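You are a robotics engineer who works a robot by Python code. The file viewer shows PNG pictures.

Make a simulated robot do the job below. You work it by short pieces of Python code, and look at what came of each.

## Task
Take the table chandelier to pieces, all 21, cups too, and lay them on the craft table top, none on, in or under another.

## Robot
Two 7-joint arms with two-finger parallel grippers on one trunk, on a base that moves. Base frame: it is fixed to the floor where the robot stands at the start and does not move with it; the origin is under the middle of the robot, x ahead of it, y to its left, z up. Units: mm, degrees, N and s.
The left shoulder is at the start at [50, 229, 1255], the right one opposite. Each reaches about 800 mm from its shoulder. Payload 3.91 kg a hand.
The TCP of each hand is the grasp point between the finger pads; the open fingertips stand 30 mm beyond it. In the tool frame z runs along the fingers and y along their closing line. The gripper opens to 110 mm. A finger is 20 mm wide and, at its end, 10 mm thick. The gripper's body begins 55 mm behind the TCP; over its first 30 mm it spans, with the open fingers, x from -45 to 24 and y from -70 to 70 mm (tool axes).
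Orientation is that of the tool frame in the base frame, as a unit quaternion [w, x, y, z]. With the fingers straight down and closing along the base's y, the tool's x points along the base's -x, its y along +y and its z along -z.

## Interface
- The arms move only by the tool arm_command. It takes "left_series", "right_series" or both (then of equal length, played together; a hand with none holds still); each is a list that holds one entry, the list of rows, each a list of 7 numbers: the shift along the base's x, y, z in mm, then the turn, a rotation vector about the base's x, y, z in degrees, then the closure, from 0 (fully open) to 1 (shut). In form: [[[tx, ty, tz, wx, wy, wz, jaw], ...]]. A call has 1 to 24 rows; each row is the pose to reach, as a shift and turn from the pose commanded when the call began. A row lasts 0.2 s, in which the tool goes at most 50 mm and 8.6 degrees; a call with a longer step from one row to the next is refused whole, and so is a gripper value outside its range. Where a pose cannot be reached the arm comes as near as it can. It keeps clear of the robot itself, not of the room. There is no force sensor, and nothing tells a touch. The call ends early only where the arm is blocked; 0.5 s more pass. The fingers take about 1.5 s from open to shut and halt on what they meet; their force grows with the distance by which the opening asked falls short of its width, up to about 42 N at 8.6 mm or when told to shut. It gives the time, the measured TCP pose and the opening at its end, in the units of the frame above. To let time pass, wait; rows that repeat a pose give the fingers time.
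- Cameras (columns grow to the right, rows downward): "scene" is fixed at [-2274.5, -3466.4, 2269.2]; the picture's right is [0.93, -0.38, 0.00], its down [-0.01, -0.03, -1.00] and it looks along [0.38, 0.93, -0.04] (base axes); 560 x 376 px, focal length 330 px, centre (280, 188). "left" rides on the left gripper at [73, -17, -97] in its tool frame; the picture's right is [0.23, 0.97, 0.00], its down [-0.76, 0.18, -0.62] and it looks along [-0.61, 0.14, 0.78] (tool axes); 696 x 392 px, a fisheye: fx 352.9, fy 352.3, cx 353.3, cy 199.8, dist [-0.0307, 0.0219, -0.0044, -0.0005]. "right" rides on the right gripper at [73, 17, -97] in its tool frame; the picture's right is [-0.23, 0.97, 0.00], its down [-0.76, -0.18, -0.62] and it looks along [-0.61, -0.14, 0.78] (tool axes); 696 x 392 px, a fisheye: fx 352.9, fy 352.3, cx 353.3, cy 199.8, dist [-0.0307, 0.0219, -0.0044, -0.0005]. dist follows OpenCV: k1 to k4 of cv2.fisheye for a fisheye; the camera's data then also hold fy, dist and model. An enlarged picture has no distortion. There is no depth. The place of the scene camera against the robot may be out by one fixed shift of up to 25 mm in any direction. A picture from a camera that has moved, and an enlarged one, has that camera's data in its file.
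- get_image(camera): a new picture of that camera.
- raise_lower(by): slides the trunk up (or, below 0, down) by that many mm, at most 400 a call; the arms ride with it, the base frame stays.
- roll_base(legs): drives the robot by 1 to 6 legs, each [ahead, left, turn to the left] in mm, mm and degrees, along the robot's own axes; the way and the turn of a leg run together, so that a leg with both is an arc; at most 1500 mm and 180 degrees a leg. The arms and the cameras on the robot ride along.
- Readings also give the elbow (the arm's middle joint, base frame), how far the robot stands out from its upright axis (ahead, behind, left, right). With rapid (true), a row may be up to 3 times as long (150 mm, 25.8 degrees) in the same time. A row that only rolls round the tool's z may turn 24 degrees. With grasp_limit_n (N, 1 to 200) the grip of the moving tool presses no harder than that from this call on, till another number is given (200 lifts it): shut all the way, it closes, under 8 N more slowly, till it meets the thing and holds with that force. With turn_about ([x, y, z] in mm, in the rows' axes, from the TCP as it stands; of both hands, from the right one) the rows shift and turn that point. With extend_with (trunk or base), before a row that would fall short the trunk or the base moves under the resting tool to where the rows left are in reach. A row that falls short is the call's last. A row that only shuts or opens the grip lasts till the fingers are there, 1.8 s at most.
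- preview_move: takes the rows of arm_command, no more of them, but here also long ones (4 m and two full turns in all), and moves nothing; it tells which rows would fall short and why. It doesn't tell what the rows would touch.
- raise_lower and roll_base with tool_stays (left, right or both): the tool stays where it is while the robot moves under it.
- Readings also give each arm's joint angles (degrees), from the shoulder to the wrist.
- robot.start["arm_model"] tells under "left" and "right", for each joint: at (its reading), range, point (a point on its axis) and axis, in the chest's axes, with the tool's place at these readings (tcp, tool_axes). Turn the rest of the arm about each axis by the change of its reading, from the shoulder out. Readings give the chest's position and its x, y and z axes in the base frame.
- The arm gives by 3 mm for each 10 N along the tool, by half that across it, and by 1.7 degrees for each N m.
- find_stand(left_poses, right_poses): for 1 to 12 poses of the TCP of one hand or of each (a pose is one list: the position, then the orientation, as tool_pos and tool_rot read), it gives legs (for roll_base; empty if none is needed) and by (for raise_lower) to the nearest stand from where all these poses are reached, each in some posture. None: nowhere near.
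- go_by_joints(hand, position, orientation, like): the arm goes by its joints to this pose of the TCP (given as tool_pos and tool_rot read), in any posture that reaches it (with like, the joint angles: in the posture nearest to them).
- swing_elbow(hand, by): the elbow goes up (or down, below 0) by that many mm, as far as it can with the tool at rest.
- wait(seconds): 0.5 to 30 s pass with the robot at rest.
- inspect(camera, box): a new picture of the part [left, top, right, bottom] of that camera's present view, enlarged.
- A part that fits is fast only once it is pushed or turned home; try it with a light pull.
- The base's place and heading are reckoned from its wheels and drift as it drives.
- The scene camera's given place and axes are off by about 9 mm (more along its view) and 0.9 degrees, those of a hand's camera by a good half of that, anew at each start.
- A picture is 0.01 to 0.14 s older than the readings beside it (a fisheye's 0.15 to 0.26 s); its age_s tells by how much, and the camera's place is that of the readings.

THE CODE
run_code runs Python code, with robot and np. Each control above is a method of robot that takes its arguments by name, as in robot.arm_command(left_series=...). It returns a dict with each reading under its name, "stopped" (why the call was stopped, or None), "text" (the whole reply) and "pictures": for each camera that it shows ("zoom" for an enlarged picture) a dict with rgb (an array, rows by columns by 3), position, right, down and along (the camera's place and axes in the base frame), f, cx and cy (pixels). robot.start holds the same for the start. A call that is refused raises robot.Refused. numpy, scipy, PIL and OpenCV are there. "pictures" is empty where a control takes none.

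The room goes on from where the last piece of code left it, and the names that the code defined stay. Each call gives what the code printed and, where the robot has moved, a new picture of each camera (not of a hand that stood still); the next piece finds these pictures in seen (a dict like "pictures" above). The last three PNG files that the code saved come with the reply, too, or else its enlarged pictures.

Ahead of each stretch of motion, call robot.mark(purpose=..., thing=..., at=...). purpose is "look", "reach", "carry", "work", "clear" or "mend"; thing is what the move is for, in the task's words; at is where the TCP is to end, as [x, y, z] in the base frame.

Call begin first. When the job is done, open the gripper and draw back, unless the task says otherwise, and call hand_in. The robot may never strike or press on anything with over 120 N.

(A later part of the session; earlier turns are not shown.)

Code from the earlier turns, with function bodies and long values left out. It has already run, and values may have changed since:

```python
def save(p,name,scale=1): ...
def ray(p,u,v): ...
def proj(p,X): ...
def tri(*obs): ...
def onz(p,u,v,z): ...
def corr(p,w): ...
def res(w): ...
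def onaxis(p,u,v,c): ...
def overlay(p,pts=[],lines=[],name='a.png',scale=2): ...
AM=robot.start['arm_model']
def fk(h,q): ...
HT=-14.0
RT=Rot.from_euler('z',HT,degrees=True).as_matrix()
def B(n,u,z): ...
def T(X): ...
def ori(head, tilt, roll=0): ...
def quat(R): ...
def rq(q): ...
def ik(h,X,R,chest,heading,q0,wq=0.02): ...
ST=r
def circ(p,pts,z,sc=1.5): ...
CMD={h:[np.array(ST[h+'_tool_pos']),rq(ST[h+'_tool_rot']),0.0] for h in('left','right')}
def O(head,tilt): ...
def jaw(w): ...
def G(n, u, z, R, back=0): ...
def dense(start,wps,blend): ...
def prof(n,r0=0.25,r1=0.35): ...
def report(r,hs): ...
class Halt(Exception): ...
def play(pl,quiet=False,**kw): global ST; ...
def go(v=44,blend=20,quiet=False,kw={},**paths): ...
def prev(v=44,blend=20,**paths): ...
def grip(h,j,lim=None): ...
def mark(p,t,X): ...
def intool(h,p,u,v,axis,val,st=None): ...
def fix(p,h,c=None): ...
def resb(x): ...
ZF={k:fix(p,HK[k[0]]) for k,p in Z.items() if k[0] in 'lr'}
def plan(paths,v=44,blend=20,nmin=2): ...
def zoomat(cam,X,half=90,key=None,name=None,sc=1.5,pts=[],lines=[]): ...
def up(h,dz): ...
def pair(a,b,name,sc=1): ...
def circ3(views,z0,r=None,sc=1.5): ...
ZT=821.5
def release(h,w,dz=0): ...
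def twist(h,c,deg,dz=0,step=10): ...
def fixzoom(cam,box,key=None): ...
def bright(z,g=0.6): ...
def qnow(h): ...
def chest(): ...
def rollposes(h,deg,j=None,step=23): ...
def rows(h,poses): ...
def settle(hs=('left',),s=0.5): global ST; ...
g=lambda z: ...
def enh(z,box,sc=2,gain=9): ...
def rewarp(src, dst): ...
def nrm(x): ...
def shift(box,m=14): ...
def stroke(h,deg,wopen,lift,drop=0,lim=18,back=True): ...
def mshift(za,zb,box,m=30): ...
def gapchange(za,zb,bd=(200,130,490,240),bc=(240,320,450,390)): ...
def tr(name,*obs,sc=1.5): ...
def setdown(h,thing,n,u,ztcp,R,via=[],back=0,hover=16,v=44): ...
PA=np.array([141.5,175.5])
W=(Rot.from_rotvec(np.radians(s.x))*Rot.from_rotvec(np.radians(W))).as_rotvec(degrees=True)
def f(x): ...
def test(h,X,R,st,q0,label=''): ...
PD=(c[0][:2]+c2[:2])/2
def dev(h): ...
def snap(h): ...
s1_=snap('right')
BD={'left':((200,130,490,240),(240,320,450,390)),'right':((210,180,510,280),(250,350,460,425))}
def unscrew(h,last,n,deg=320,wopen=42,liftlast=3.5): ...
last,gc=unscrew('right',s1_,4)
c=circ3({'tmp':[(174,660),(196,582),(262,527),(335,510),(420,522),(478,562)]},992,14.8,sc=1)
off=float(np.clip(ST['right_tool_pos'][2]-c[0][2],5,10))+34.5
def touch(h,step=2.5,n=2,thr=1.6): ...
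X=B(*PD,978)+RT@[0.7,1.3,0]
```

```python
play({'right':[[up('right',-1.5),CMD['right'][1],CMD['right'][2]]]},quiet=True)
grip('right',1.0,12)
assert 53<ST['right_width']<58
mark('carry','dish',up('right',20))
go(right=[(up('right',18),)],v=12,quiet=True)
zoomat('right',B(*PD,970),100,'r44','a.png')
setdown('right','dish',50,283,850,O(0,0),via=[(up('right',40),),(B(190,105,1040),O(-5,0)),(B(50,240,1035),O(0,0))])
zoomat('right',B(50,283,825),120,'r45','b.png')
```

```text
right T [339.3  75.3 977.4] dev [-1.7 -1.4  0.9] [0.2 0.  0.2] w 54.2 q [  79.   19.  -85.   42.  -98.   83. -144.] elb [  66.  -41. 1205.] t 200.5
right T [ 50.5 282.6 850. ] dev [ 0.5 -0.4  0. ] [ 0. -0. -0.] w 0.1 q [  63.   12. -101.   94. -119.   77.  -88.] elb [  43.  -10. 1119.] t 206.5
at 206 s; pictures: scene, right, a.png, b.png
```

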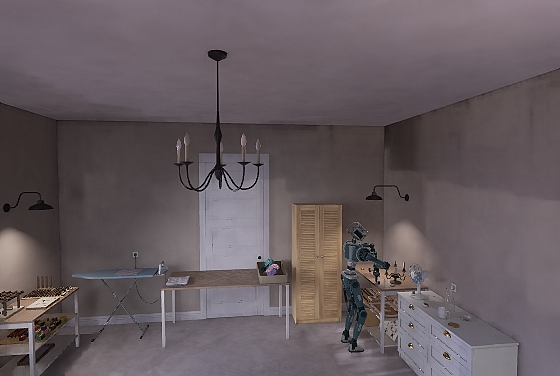

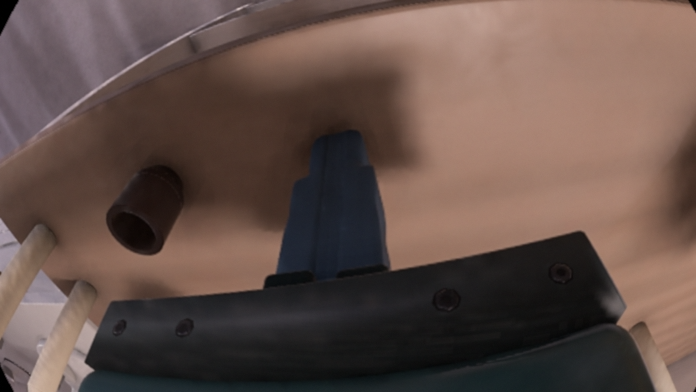

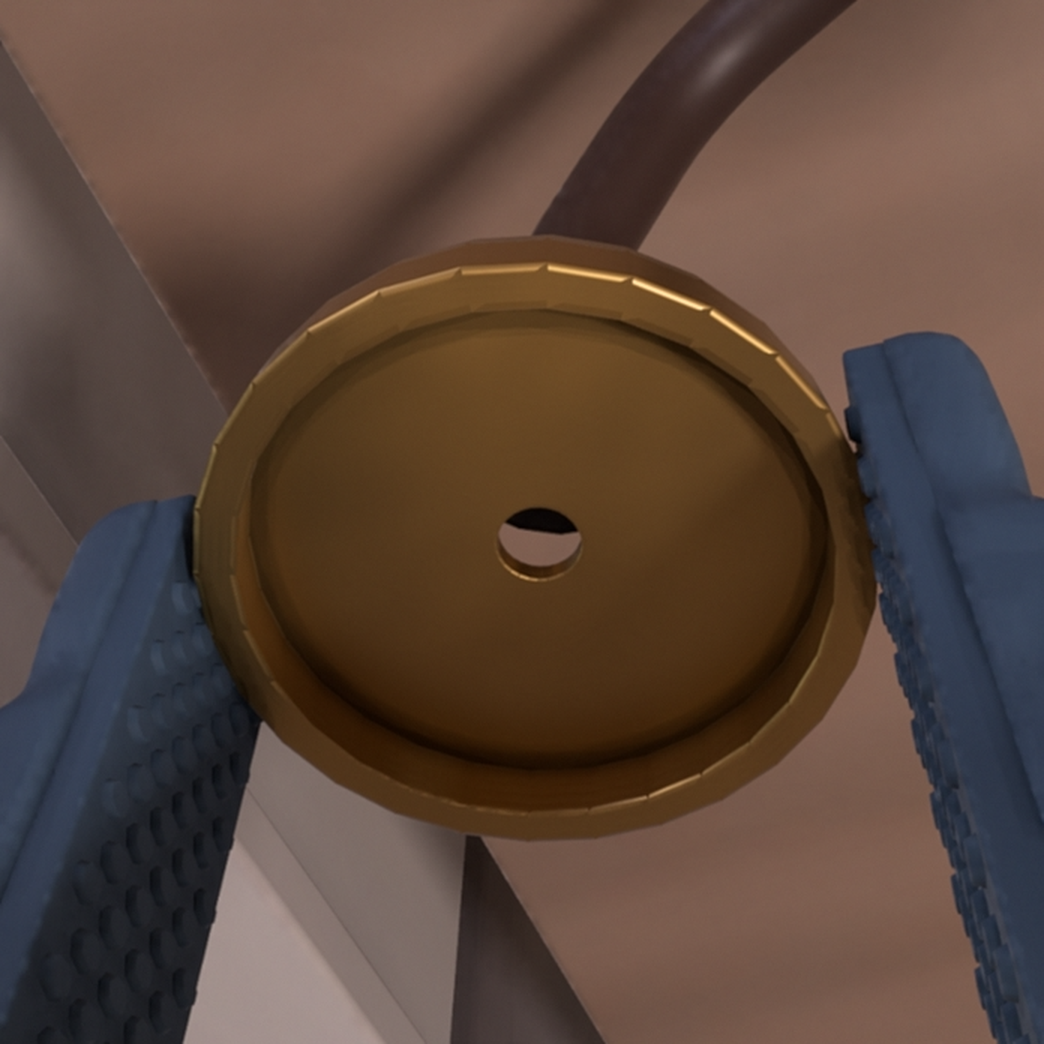

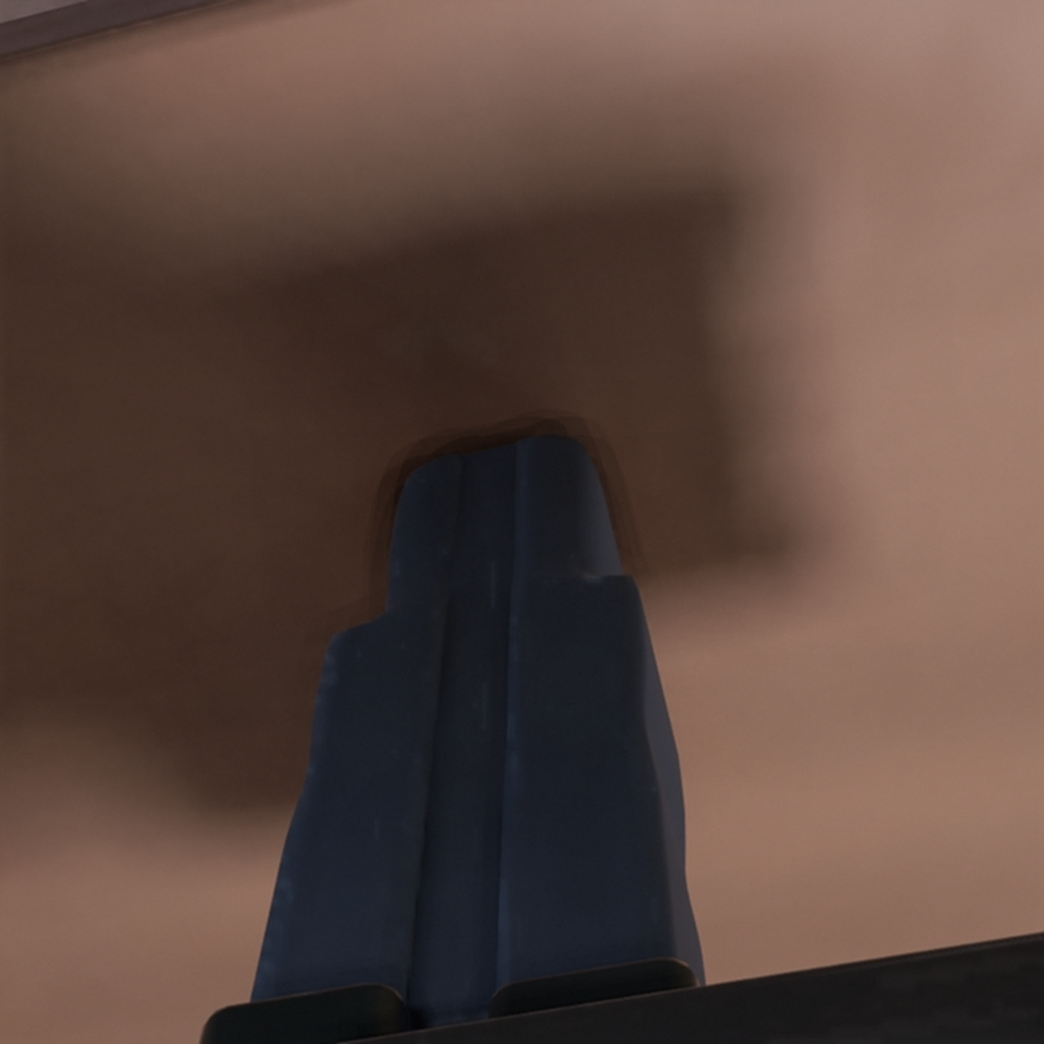

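```python
robot.get_image(camera='scene')
z=robot.inspect(camera='scene',box=[360,255,420,300])['pictures']['zoom'];ZF['s5']=corr(z,W);save(z,'a.png',2.5)
z=robot.inspect(camera='scene',box=[330,295,440,376])['pictures']['zoom'];save(z,'b.png',2.5)
save(robot.get_image(camera='left')['pictures']['left'],'c.png',2)
```

```text
at 206 s; pictures: a.png, b.png, c.png
```

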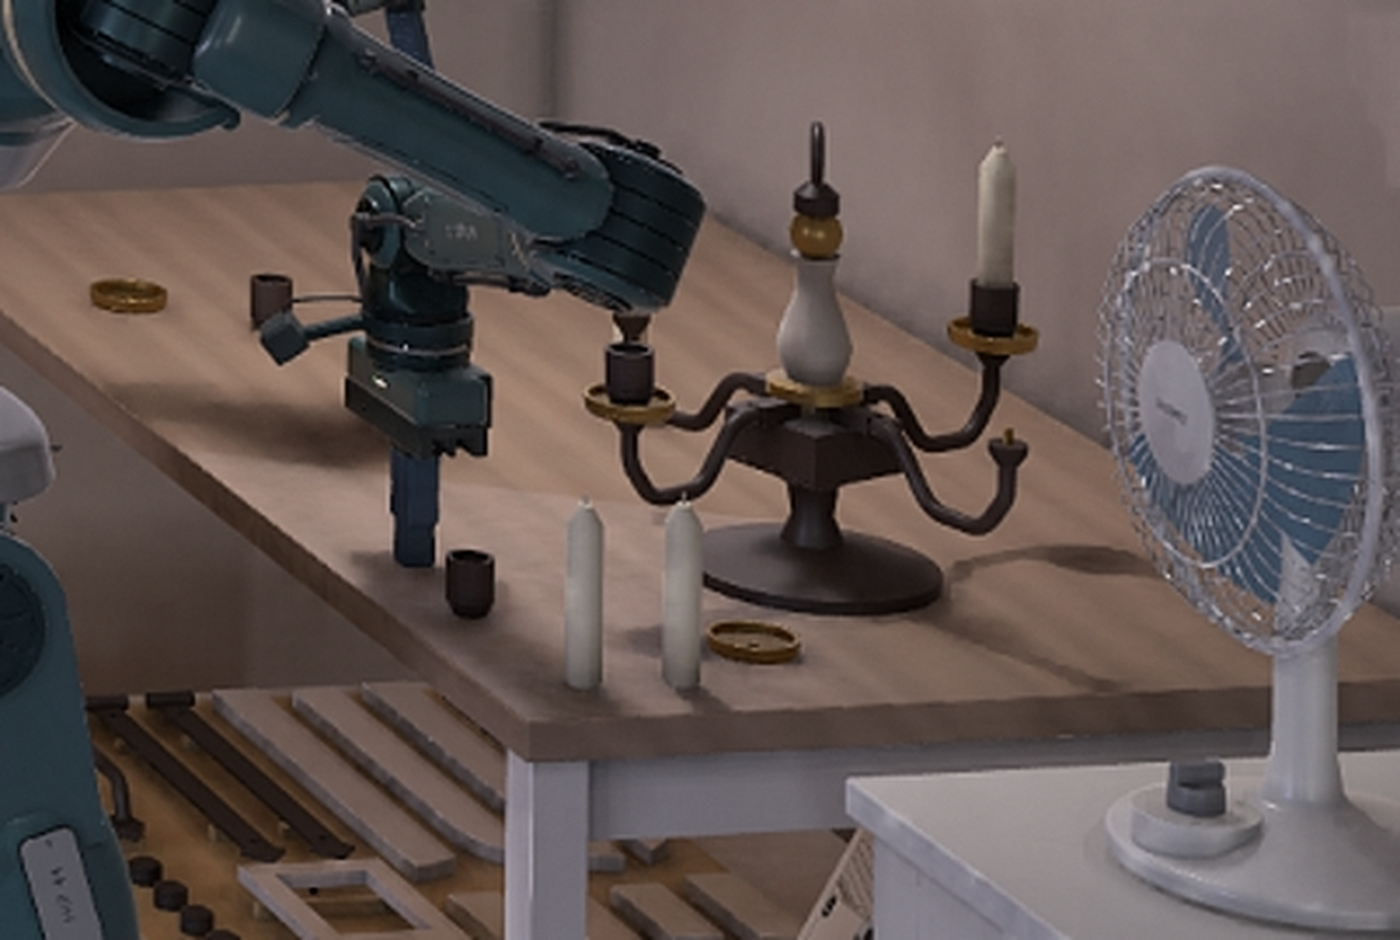

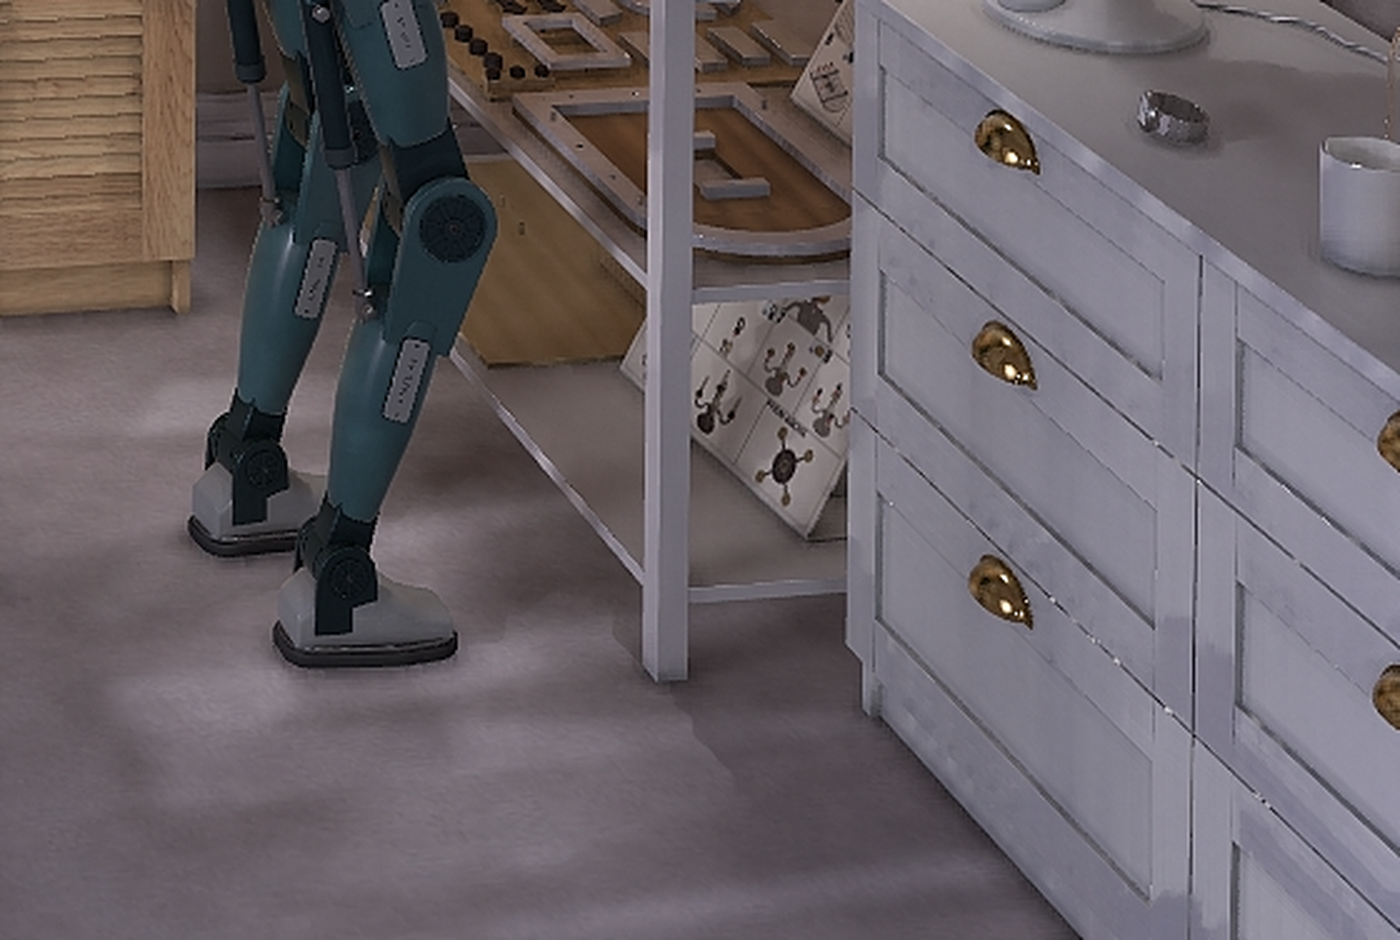

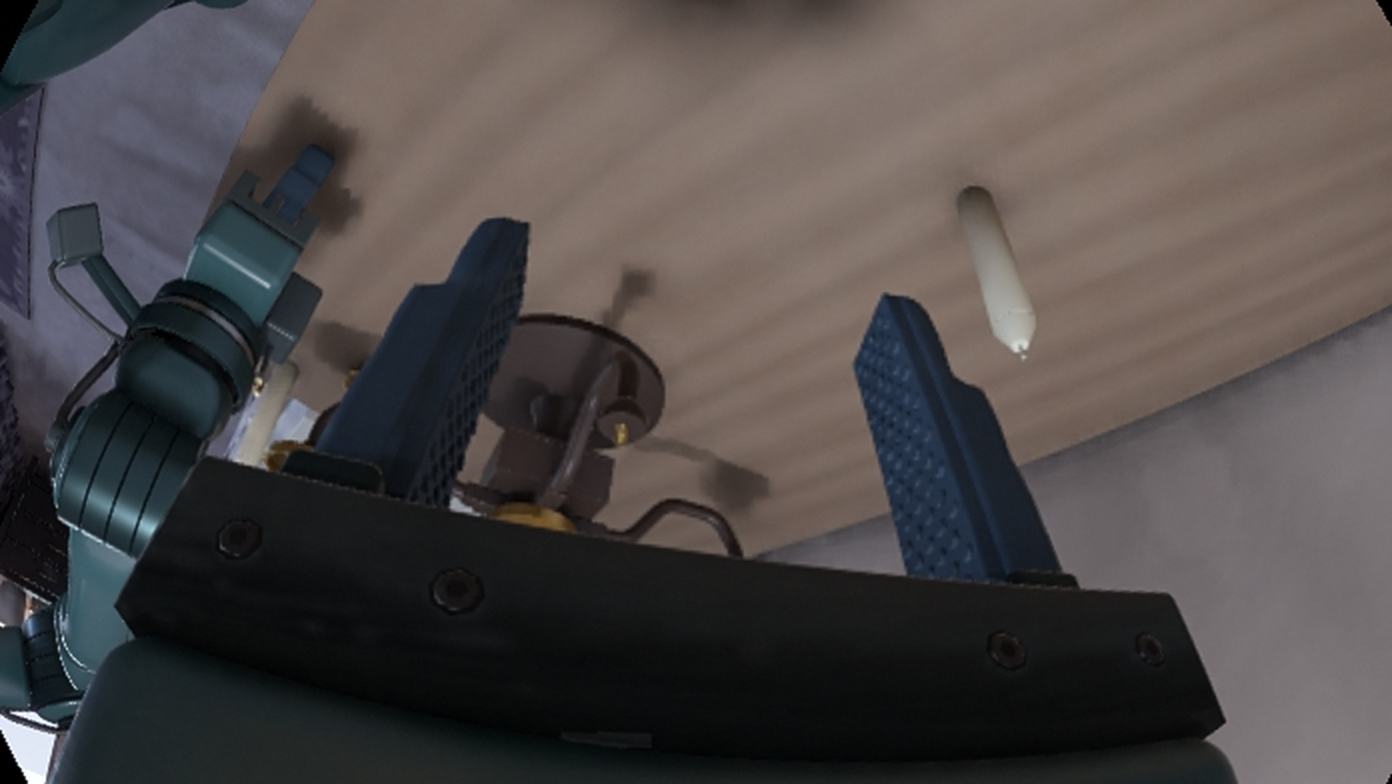

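```python
print(T(onz(ZF['s5'],754/2.5,637/2.5,829)))
XR=B(-10,-10,1110)
mark('clear','dish',XR)
go(right=[(up('right',190),None,jaw(60)),(XR,O(20,5))],blend=45)
zoomat('right',B(160,120,850),110,'r46','a.png')
```

```text
[191.2 101.  829. ]
time: 209.5
left_tool_pos: [684.9, 295.5, 1058.4]
left_tool_rot: [0.106, 0.561, 0.817, -0.076]
left_width: 72.2
left_joint angles: [77.0, 64.3, -77.7, 110.5, 88.5, -77.9, -12.8]
left_elbow: [485.7, 579.6, 1231.7]
right_tool_pos: [437.0, -142.1, 1096.4]
right_tool_rot: [0.033, -0.019, 0.999, 0.003]
right_width: 60.4
right_joint angles: [83.0, 67.3, -75.9, 143.8, -88.7, 94.7, -117.3]
right_elbow: [281.8, -404.6, 1247.0]
right hand out of reach, approached as far as the arm can: row 13 (row 13: joint 4 at its end (1 is at the shoulder); short by 20.0 mm and 1.0 degrees)
right joints allow a turn about the tool's z of: [290.0, -50.0]
trunk travel left (down, up): [-482.0, 21.0]
robot x, y, heading: [197.0, 129.8, -10.7]
stands out: [501.0, 295.0, 566.0, 567.0]
chest position: [196.0, 128.9, 1261.5]
chest axes: [[0.9815, -0.1917, -0.0002], [0.1917, 0.9815, -0.0002], [0.0002, 0.0002, 1.0]]
right T [   4.9   46.5 1096.4] dev [ 14.9  56.5 -13.6] [-0.1  1.2 -3.8] w 60.4 q [  83.   67.  -76.  144.  -89.   95. -117.] elb [ -82. -246. 1247.] t 209.5
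Traceback (most recent call last):
  File "code61", line 5, in <module>
    go(right=[(up('right',190),None,jaw(60)),(XR,O(20,5))],blend=45)
    ~~^^^^^^^^^^^^^^^^^^^^^^^^^^^^^^^^^^^^^^^^^^^^^^^^^^^^^^^^^^^^^^
  File "code12", line 55, in go
    def go(v=44,blend=20,quiet=False,kw={},**paths): return play(plan(paths,v,blend),quiet,**kw)
                                                            ~~~~^^^^^^^^^^^^^^^^^^^^^^^^^^^^^^^^
  File "code12", line 52, in play
    raise Halt(r['stopped'])
Halt: None
at 209 s; pictures: scene, right
```

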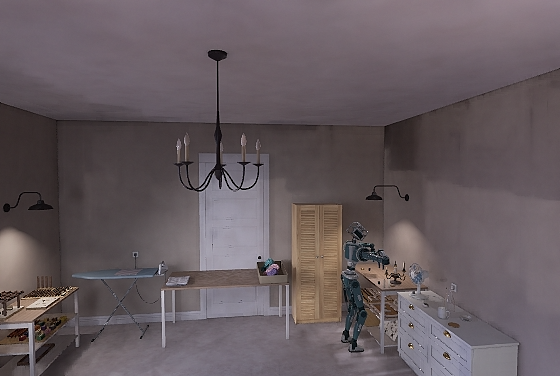

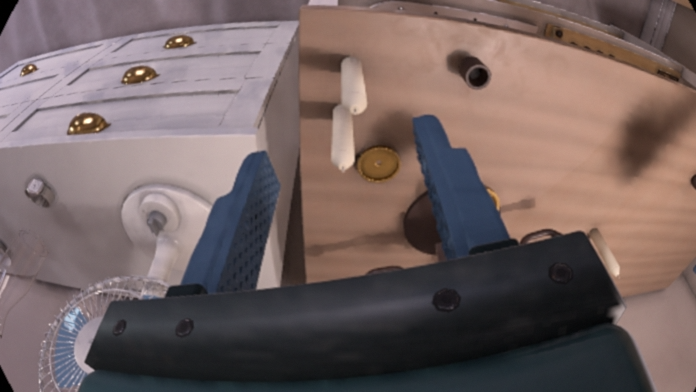

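```python
def sync(h): CMD[h]=[np.array(ST[h+'_tool_pos']),rq(ST[h+'_tool_rot']),CMD[h][2]]
sync('right')
q,e,P=ik('left',B(*PA,993),O(0,0),*chest(),np.array([80,15,-85,90,80,-90,60]));print(q,e)
h0=-(158+q[6]);print(h0)
X=B(*PA,1035)+RT@[0.5,0.5,0]
pl=dict(left=[(B(140,400,1065),O(-55+(h0+55)*.4,5),jaw(48)),(X,O(h0,0))],right=[(B(40,-110,1100),O(20,5))])
prev(**pl)
XR=B(40,-110,1100)
mark('reach','cup',X)
go(**pl,blend=25);sync('right')
zoomat('left',B(*PA,975),100,'l47','a.png',pts=[B(*PA,985.5)])
```

```text
[ 76.8  -3.7 -88.1  74.5  76.6 -89.2  74.8] 0.0038727218198815585
-232.81555273642505
31 every row is in reach
left T [ 141.6  175.2 1035.1] dev [-0.4 -0.8  0.1] [ 0.1 -0.3 -0.2] w 48.5 q [  84.   -3.  -89.   77.   84.  -90. -156.] elb [  51.  463. 1227.] t 216.5
right T [  38.9 -111.6 1099.6] dev [-1.1 -1.6 -0.4] [-0.2  0.4 -0.3] w 60.4 q [  79.   94.  -73.  130.  -87.   90. -161.] elb [-223. -286. 1269.] t 216.5
at 217 s; pictures: scene, right, left, a.png
```

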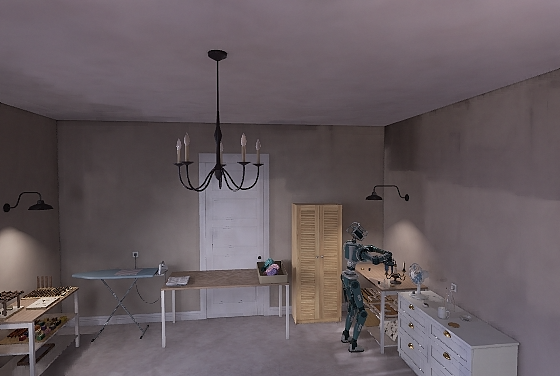

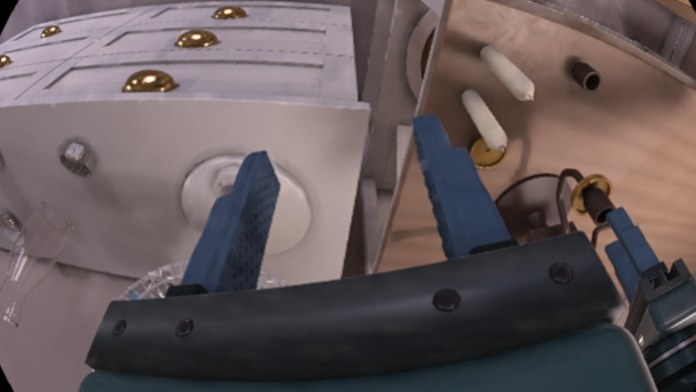

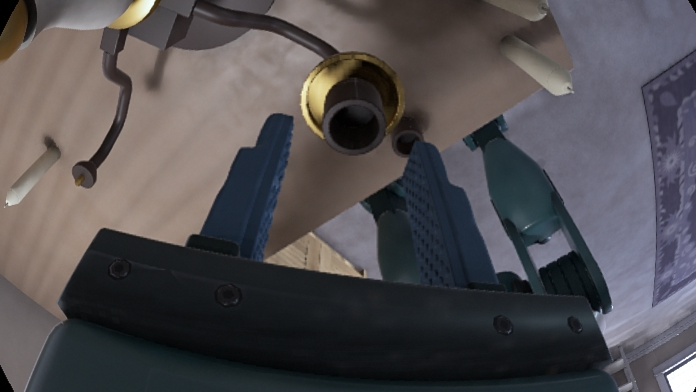

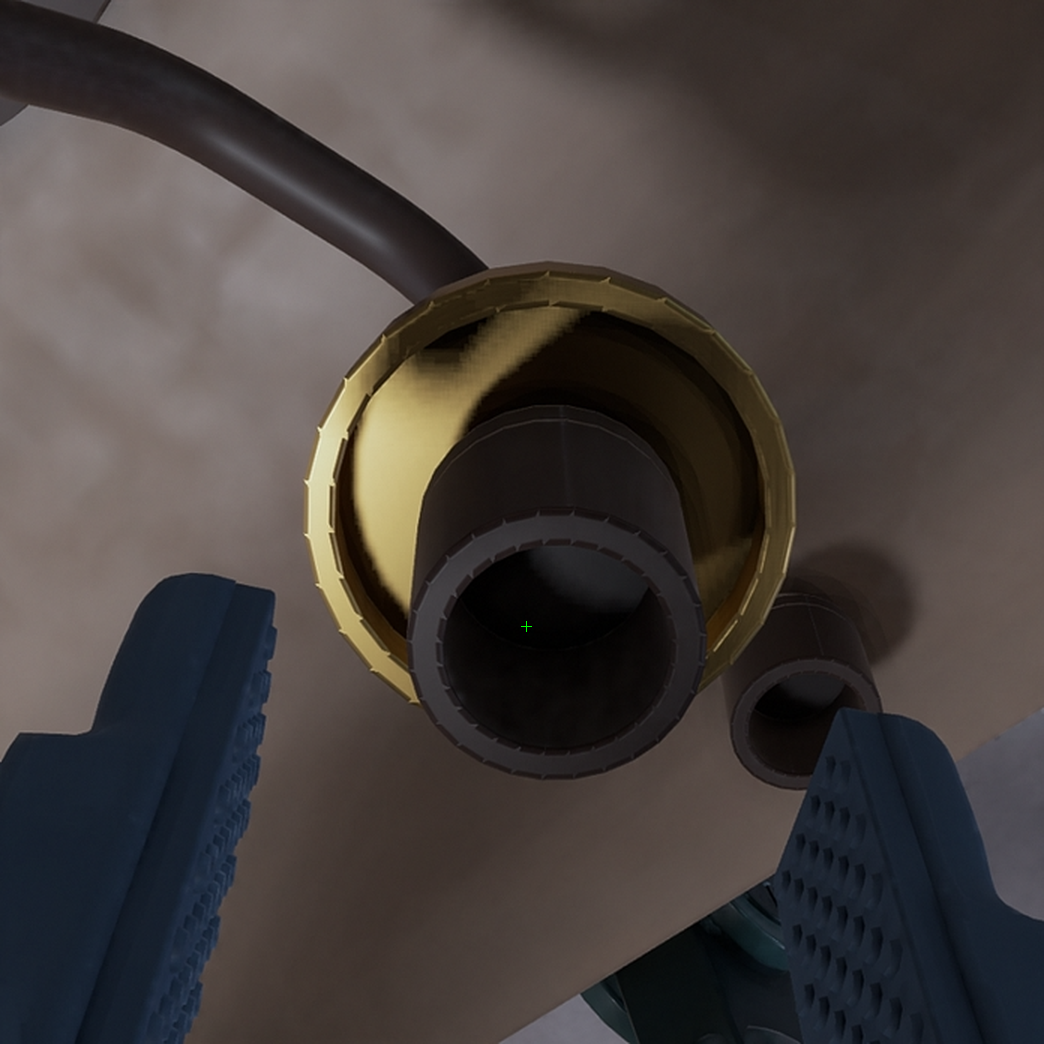

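```python
pts=[(409,640),(443,556),(530,509),(618,518),(680,572),(707,650),(660,745),(560,780),(460,745)]
c=circ3({'l47':pts},985.5,14.8);c2=circ(ZF['l47'],pts,985.5)[0];print(c,c2)
PA=(c[0][:2]+c2[:2])/2
X=B(*PA,992.5)-dev('left')*[0.7,0.7,0]
mark('reach','cup',X)
go(left=[(X,)],v=22)
mark('work','cup',X+[0,0,7])
grip('left',1.0,18)
assert 27<ST['left_width']<32
s0_=snap('left')
play({'left':rollposes('left',320)})
s1_=snap('left');pair(bright(s0_),bright(s1_),'b.png')
last,gc=unscrew('left',s1_,4)
```

```text
(array([137.8, 174.5, 986.6,  14.8]), np.float64(0.4)) [137.4 174.9 985.5  14.9]
left T [137.4 174.9 993.5] dev [-0.5 -0.4  1. ] [ 0.1 -0.3  0.1] w 48.5 q [  80.   -3.  -92.   76.   80.  -86. -156.] elb [  45.  460. 1208.] t 217.5
left T [139.8 177.  993.2] dev [2.  1.7 0.7] [ 0.3 -0.5  0.2] w 29.3 q [  80.   -3.  -92.   76.   80.  -86. -156.] elb [  51.  463. 1208.] t 219.1
left T [141.2 177.3 993.3] dev [3.4 2.  0.8] [ 0.2 -0.9 -0. ] w 29.0 q [  61.   -6.  -68.   76.   53. -104.  156.] elb [  14.  441. 1118.] t 222.7
left T [140.4 175.9 994.8] dev [2.6 0.6 1.4] [ 0.2 -0.9 -0.1] w 29.7 q [  61.   -6.  -68.   76.   54. -104.  156.] elb [  17.  443. 1123.] t 231.8
gap (2, 0.92, 0.96)
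left T [142.  177.4 995.2] dev [4.2 2.1 0.9] [ 0.  -0.9  0.4] w 29.5 q [  62.   -6.  -69.   76.   55. -104.  157.] elb [  21.  447. 1126.] t 240.7
gap (4, 0.91, 0.94)
left T [140.2 177.5 996.4] dev [2.4 2.2 1.2] [ 0.1 -0.8  0.1] w 29.7 q [  62.   -6.  -69.   76.   55. -104.  157.] elb [  20.  446. 1126.] t 249.9
gap (4, 0.88, 0.97)
left T [ 137.4  175.  1000.4] dev [-0.4 -0.3  0.8] [-0.2  0.1 -0.2] w 29.5 q [  63.   -5.  -70.   76.   58. -103.  157.] elb [  23.  447. 1132.] t 259.4
gap (-5, 0.38, 0.56)
at 259 s; pictures: scene, left, b.png, a.png
```

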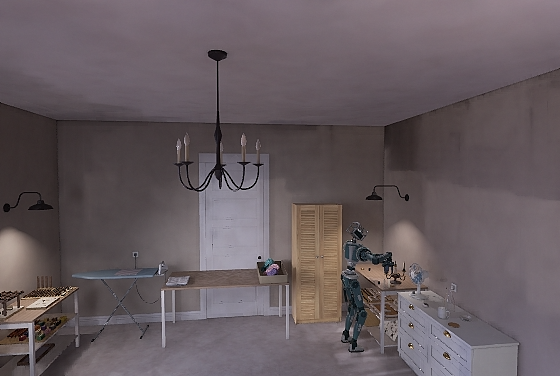

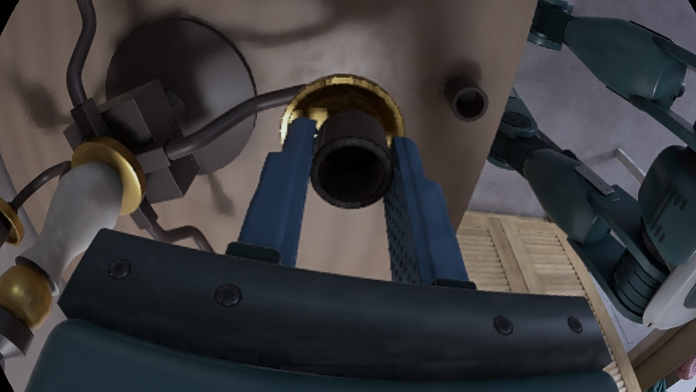

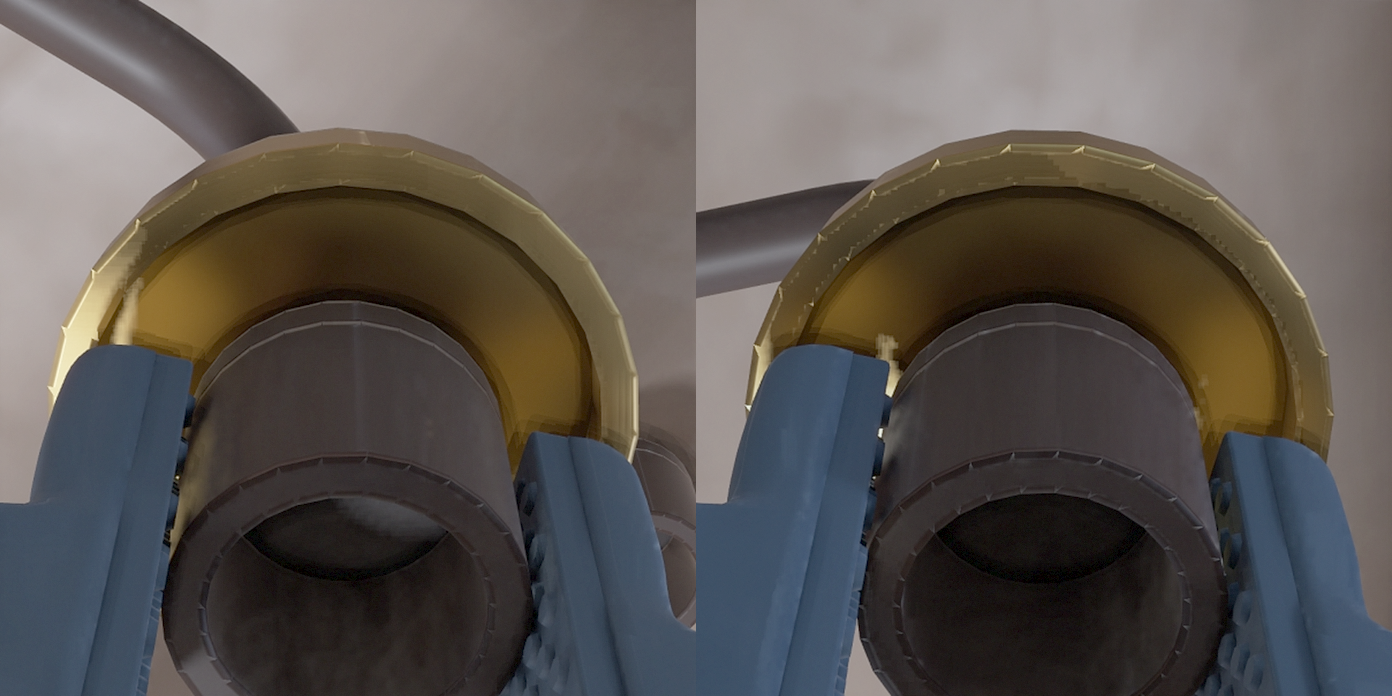

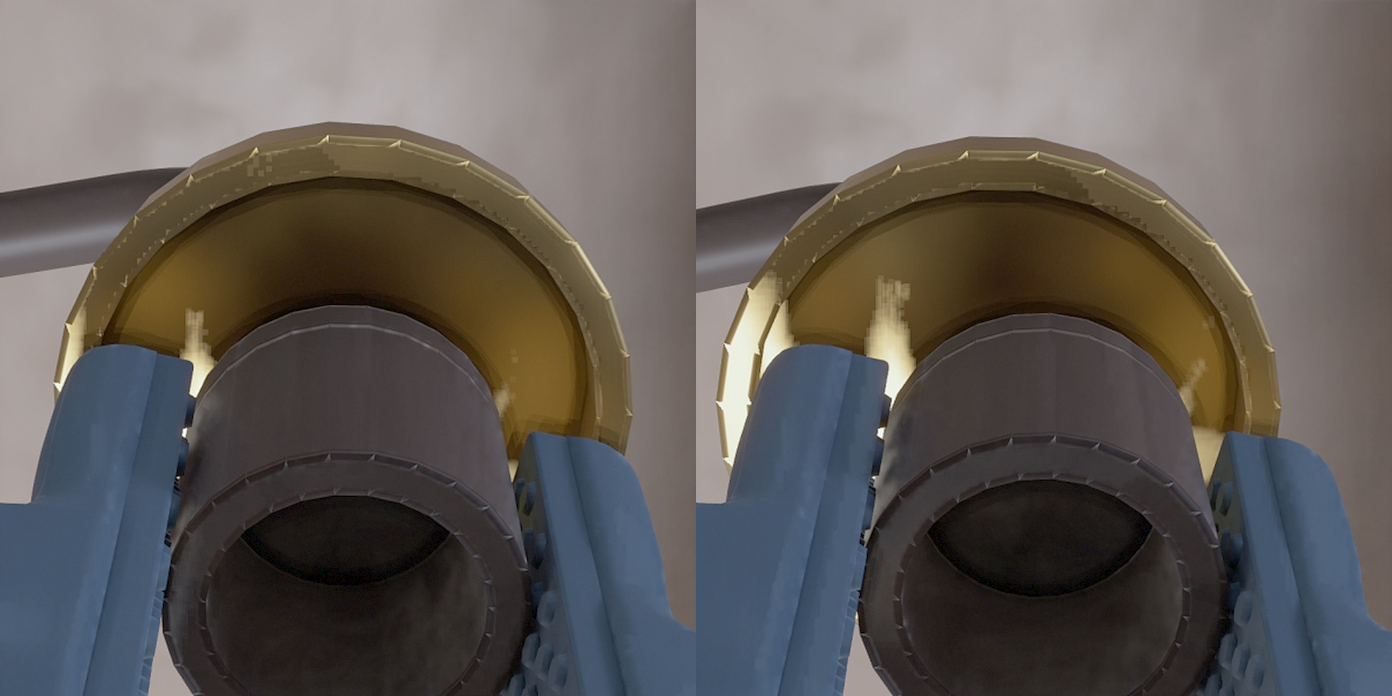

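```python
PA=np.array([140.5,176.5])
mark('carry','cup',up('left',20))
go(left=[(up('left',20),)],v=12)
assert dev('left')[2]>-2 and ST['left_width']>27
zoomat('left',B(*PA,975),100,'l48','a.png',pts=[B(*PA,958)])
```

```text
left T [ 137.3  175.1 1020. ] dev [-0.5 -0.2  0.4] [-0.2  0.1 -0.3] w 29.5 q [  65.   -6.  -68.   77.   59. -106.  158.] elb [  26.  447. 1138.] t 260.2
at 260 s; pictures: scene, left, a.png
```

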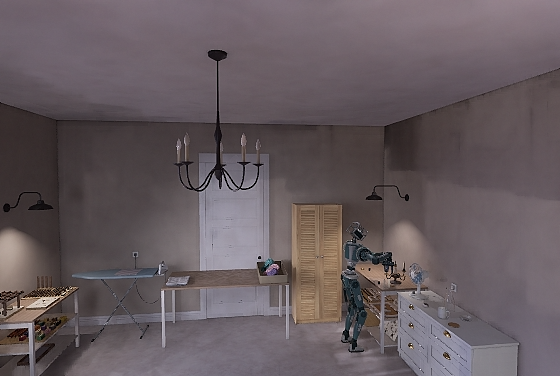

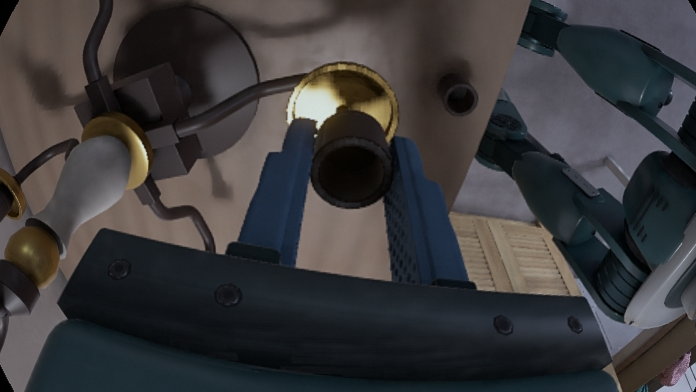

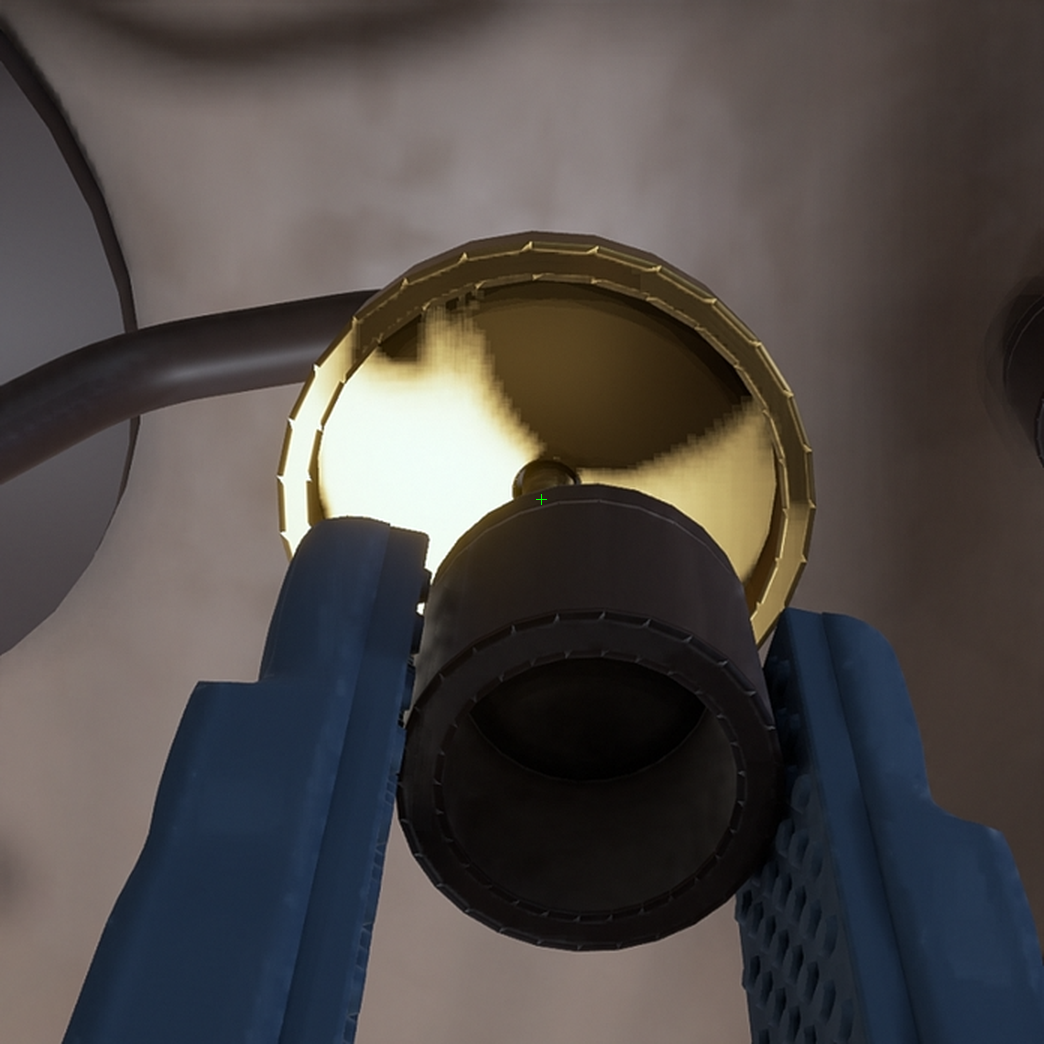

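```python
setdown('left','cup',222,728,860,O(20,0),via=[(B(140,380,1020),O(60,0))])
assert ST['left_width']>27
touch('left',2,2,1.8)
mark('clear','cup',up('left',50))
release('left',76)
X=B(*PA,973.5)+RT@[0.5,0.5,0]
mark('reach','dish',X)
go(left=[(up('left',70),),(B(150,400,1020),O(15,0)),(X+[0,0,45],),(X,)],blend=25)
settle()
zoomat('left',B(*PA,955),100,'l49','a.png',pts=[B(*PA,958)])
```

```text
left T [221.7 728.3 863.4] dev [-0.3  0.3  3.4] [-0.3  0.2  0.1] w 28.6 q [ 60.  44. -71.  44.  77. -73.  16.] elb [ -57.  691. 1148.] t 265.1
left T [140.8 176.6 974.9] dev [-0.2 -0.4  1.4] [ 0.  -0.1  0.1] w 76.0 q [ 68.  -4. -80.  74.  66. -94.  88.] elb [  33.  458. 1152.] t 270.7
left T [140.8 176.6 975. ] dev [-0.2 -0.4  1.5] [ 0.  -0.1  0.1] w 76.0 q [ 68.  -4. -80.  74.  66. -94.  88.] elb [  33.  459. 1150.] t 271.2
at 271 s; pictures: scene, left, a.png
```

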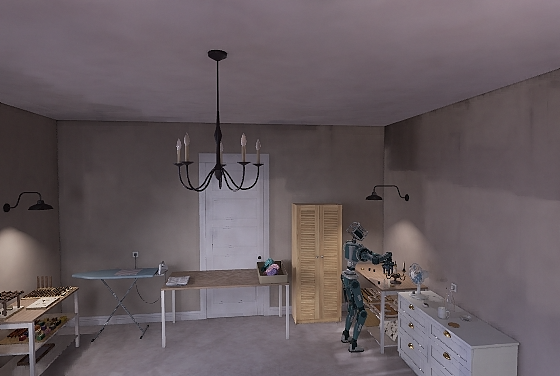

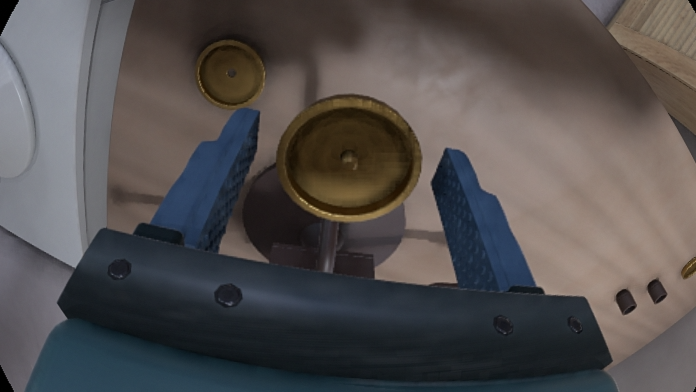

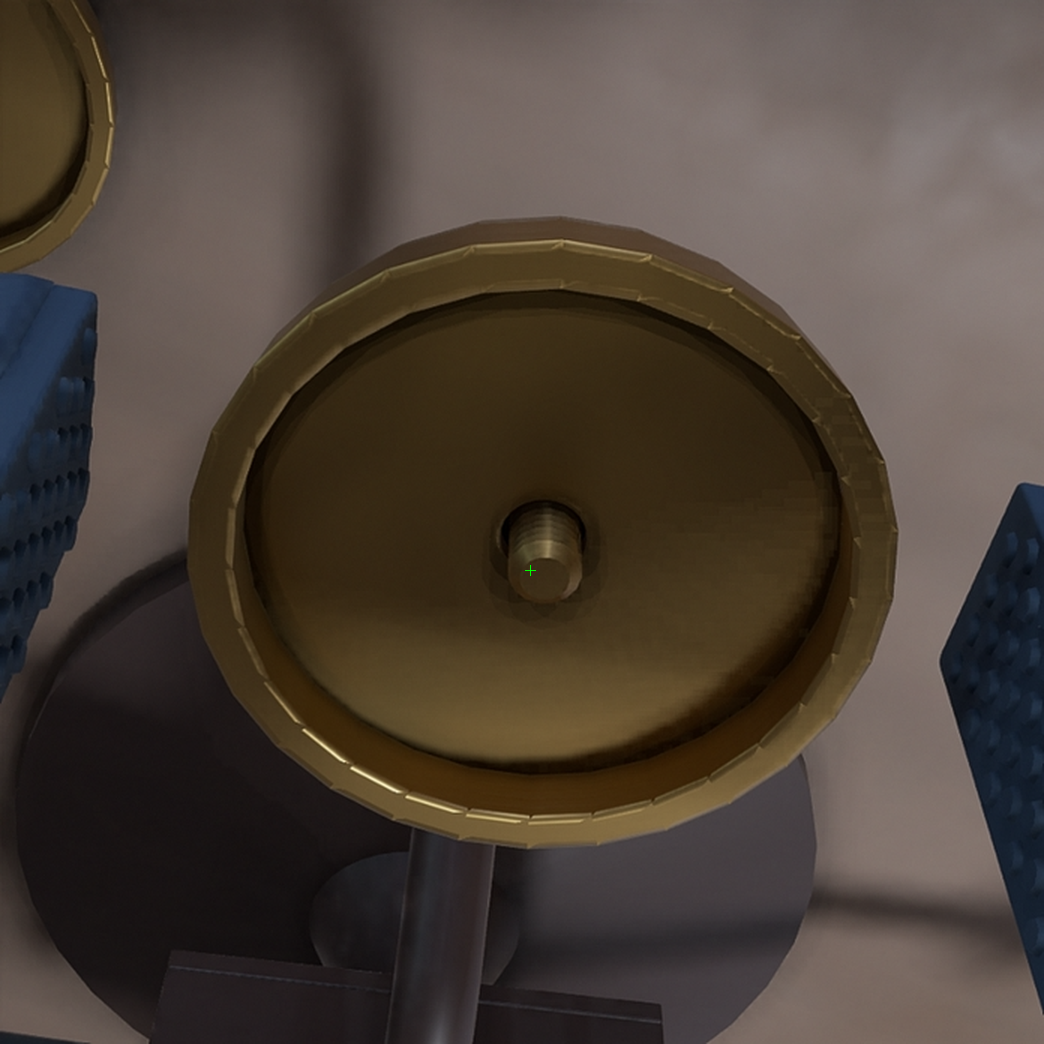

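```python
grip('left',1.0,22)
assert 53<ST['left_width']<58
mark('carry','dish',up('left',20))
go(left=[(up('left',22),)],v=12)
setdown('left','dish',48,940,850.5,O(0,0),via=[(B(110,260,990),),(B(80,480,915),O(8,0)),(B(55,800,910),)],v=38)
zoomat('left',B(48,940,825),120,'l50','a.png')
```

```text
left T [140.8 176.7 975.1] dev [-0.2 -0.3  1.6] [ 0.  -0.1  0.1] w 54.0 q [ 68.  -4. -80.  74.  66. -94.  88.] elb [  33.  459. 1150.] t 272.4
left T [140.  178.1 995.1] dev [-1.   1.1 -0.4] [-0.1 -0.1  0.1] w 53.8 q [ 70.  -3. -79.  76.  67. -97.  88.] elb [  35.  457. 1164.] t 273.2
left T [ 47.5 939.7 851. ] dev [-0.5 -0.3  0.5] [-0.1 -0.  -0. ] w 53.7 q [ 50.  65. -76.  35. 100. -64. -37.] elb [-157.  759. 1173.] t 281.1
at 281 s; pictures: scene, left, a.png
```

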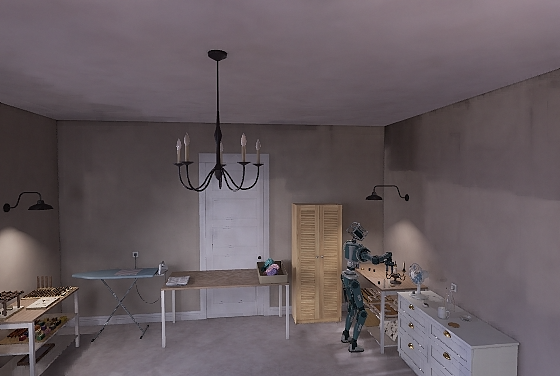

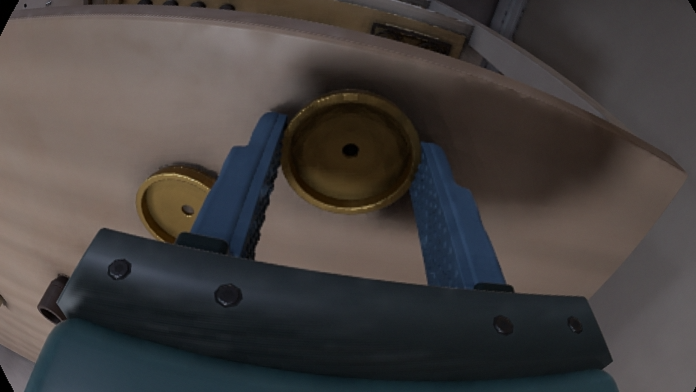

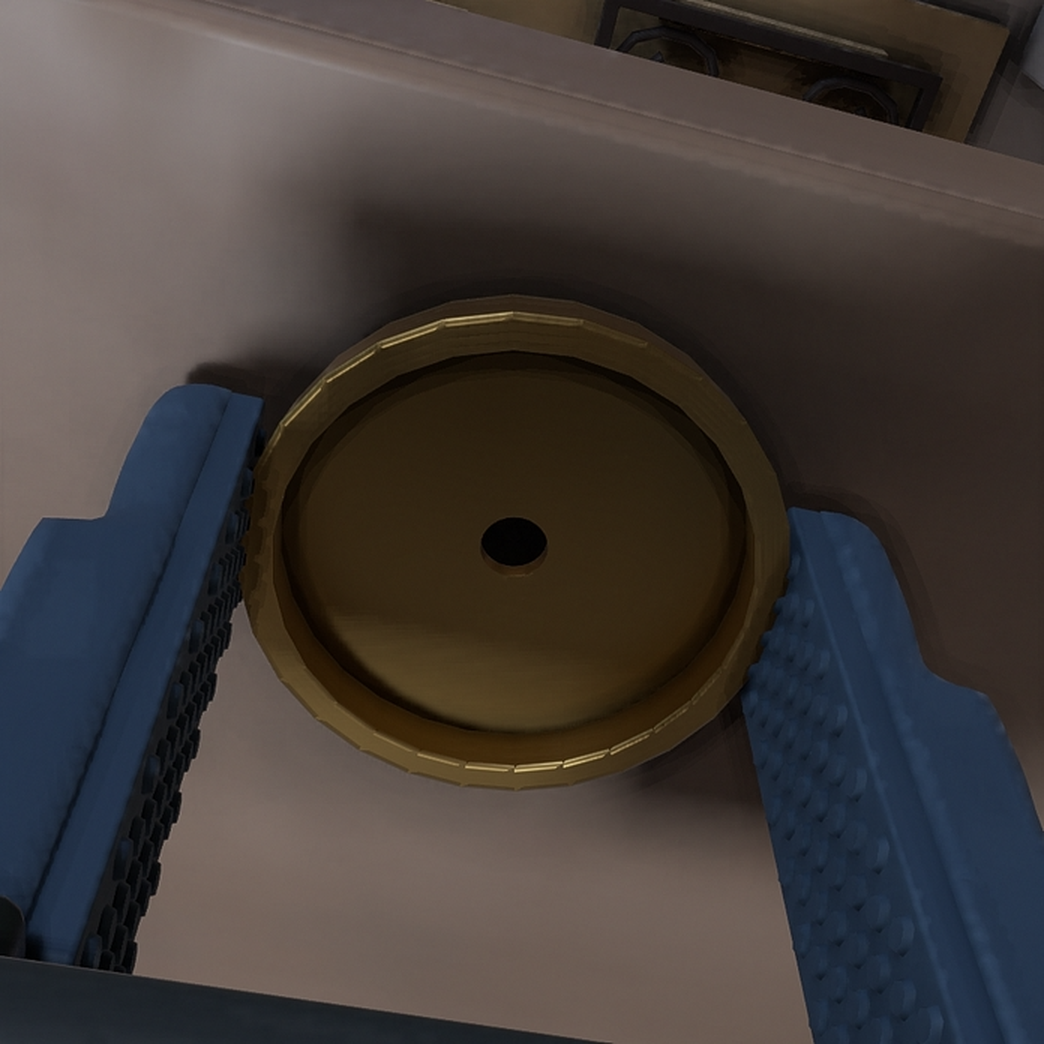

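```python
mark('clear','dish',up('left',60))
release('left',72)
XL=B(130,640,1130);RL=O(0,15)
go(left=[(up('left',90),),(XL,RL,jaw(56))],blend=40)
PC=np.array([442,277.]);PO=np.array([290.5,226.]);PB=np.array([240.3,375.]);PD=np.array([340.3,75.4])
rng=np.random.default_rng(0)
def best(h,X,R,st):
    rg=np.array(AM[h]['range']);out=[]
    for q0 in ([70,30,-80,80,70,-70,40],[30,10,-30,90,0,-50,30],[60,60,-90,110,30,-60,70],[30,30,0,60,60,-60,-60]):
        q,e,P=ik(h,X,R,B(st[0],st[1],1255),HT+st[2],q0)
        m=np.minimum(q-rg[:,0],rg[:,1]-q).min()
        if e<0.5:out.append((round(m),q.round(0),T(P[3]).round(0)))
    return max(out,key=lambda x:x[0]) if out else None
for st in ((-300,250,-45),(-300,170,-36)):
    print(st)
    print('cupC',best('left',B(*PC,994),O(0,0),st))
    for nm,P,hds in(('A',PA,(-72,-55)),('B',PB,(18,-5)),('C',PC,(-72,-50)),('D',PD,(18,-5))):
        for hd in hds:print(nm,hd,best('left',G(*P,920,O(hd,58),20),O(hd,58),st))
```

```text
left T [ 129.9  641.2 1129.3] dev [-0.1  1.2 -0.7] [-0.   0.1  0.1] w 56.0 q [ 73.  75. -61. 111.  82. -91.  32.] elb [-176.  782. 1245.] t 284.9
(-300, 250, -45)
cupC (29, array([ 72.,  61., -74.,  56.,  83., -86.,  39.]), array([ 196.,  448., 1210.]))
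A -72 (14, array([ 40.,  85., -95., 130., -44., -28., 108.]), array([ 134.,  575., 1220.]))
A -55 (9, array([ 37.,  79., -96., 135., -34., -53., 104.]), array([ 143.,  556., 1190.]))
B 18 (13, array([  43.,   80.,  -97.,  131.,    1., -100.,  137.]), array([ 144.,  557., 1201.]))
B -5 (11, array([  44.,   92., -108.,  133.,  -22.,  -78.,  132.]), array([ 118.,  595., 1245.]))
C -72 (56, array([  6.,  50.,  12.,  62., 101., -59., -73.]), array([  97.,  518., 1063.]))
C -50 (62, array([ 38.,  83., -75.,  82.,  42.,   7.,  43.]), array([ 141.,  564., 1213.]))
D 18 (26, array([ 28.,   6., -20.,  77., -42., -89.,  75.]), array([ 31., 283., 990.]))
D -5 (36, array([ 17.,  13., -15.,  93., -31., -72.,  57.]), array([ 16., 346., 970.]))
(-300, 170, -36)
cupC (29, array([ 74.,  54., -74.,  48.,  81., -86.,  29.]), array([ 171.,  406., 1207.]))
A -72 (17, array([  45.,   89., -100.,  127.,  -65.,  -16.,  124.]), array([  70.,  567., 1234.]))
A -55 (10, array([ 40.,  85., -99., 134., -42., -40., 107.]), array([  79.,  557., 1215.]))
B 18 (15, array([ 45.,  85., -99., 129.,  -5., -88., 132.]), array([  81.,  555., 1218.]))
B -5 (15, array([  49.,   96., -111.,  129.,  -27.,  -63.,  130.]), array([  45.,  586., 1259.]))
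C -72 (47, array([ 23.,  54.,  -9.,  49., 112., -63., -84.]), array([  93.,  473., 1091.]))
C -50 (69, array([  3.,  53.,   1.,  74.,  95., -37., -51.]), array([  46.,  510., 1072.]))
D 18 (30, array([ 24.,   7., -22.,  84., -40., -85.,  71.]), array([  9., 268., 980.]))
D -5 (37, array([ 56.,  45., -86.,  97.,   3., -78., 102.]), array([ 152.,  376., 1125.]))
at 285 s; pictures: scene, left
```

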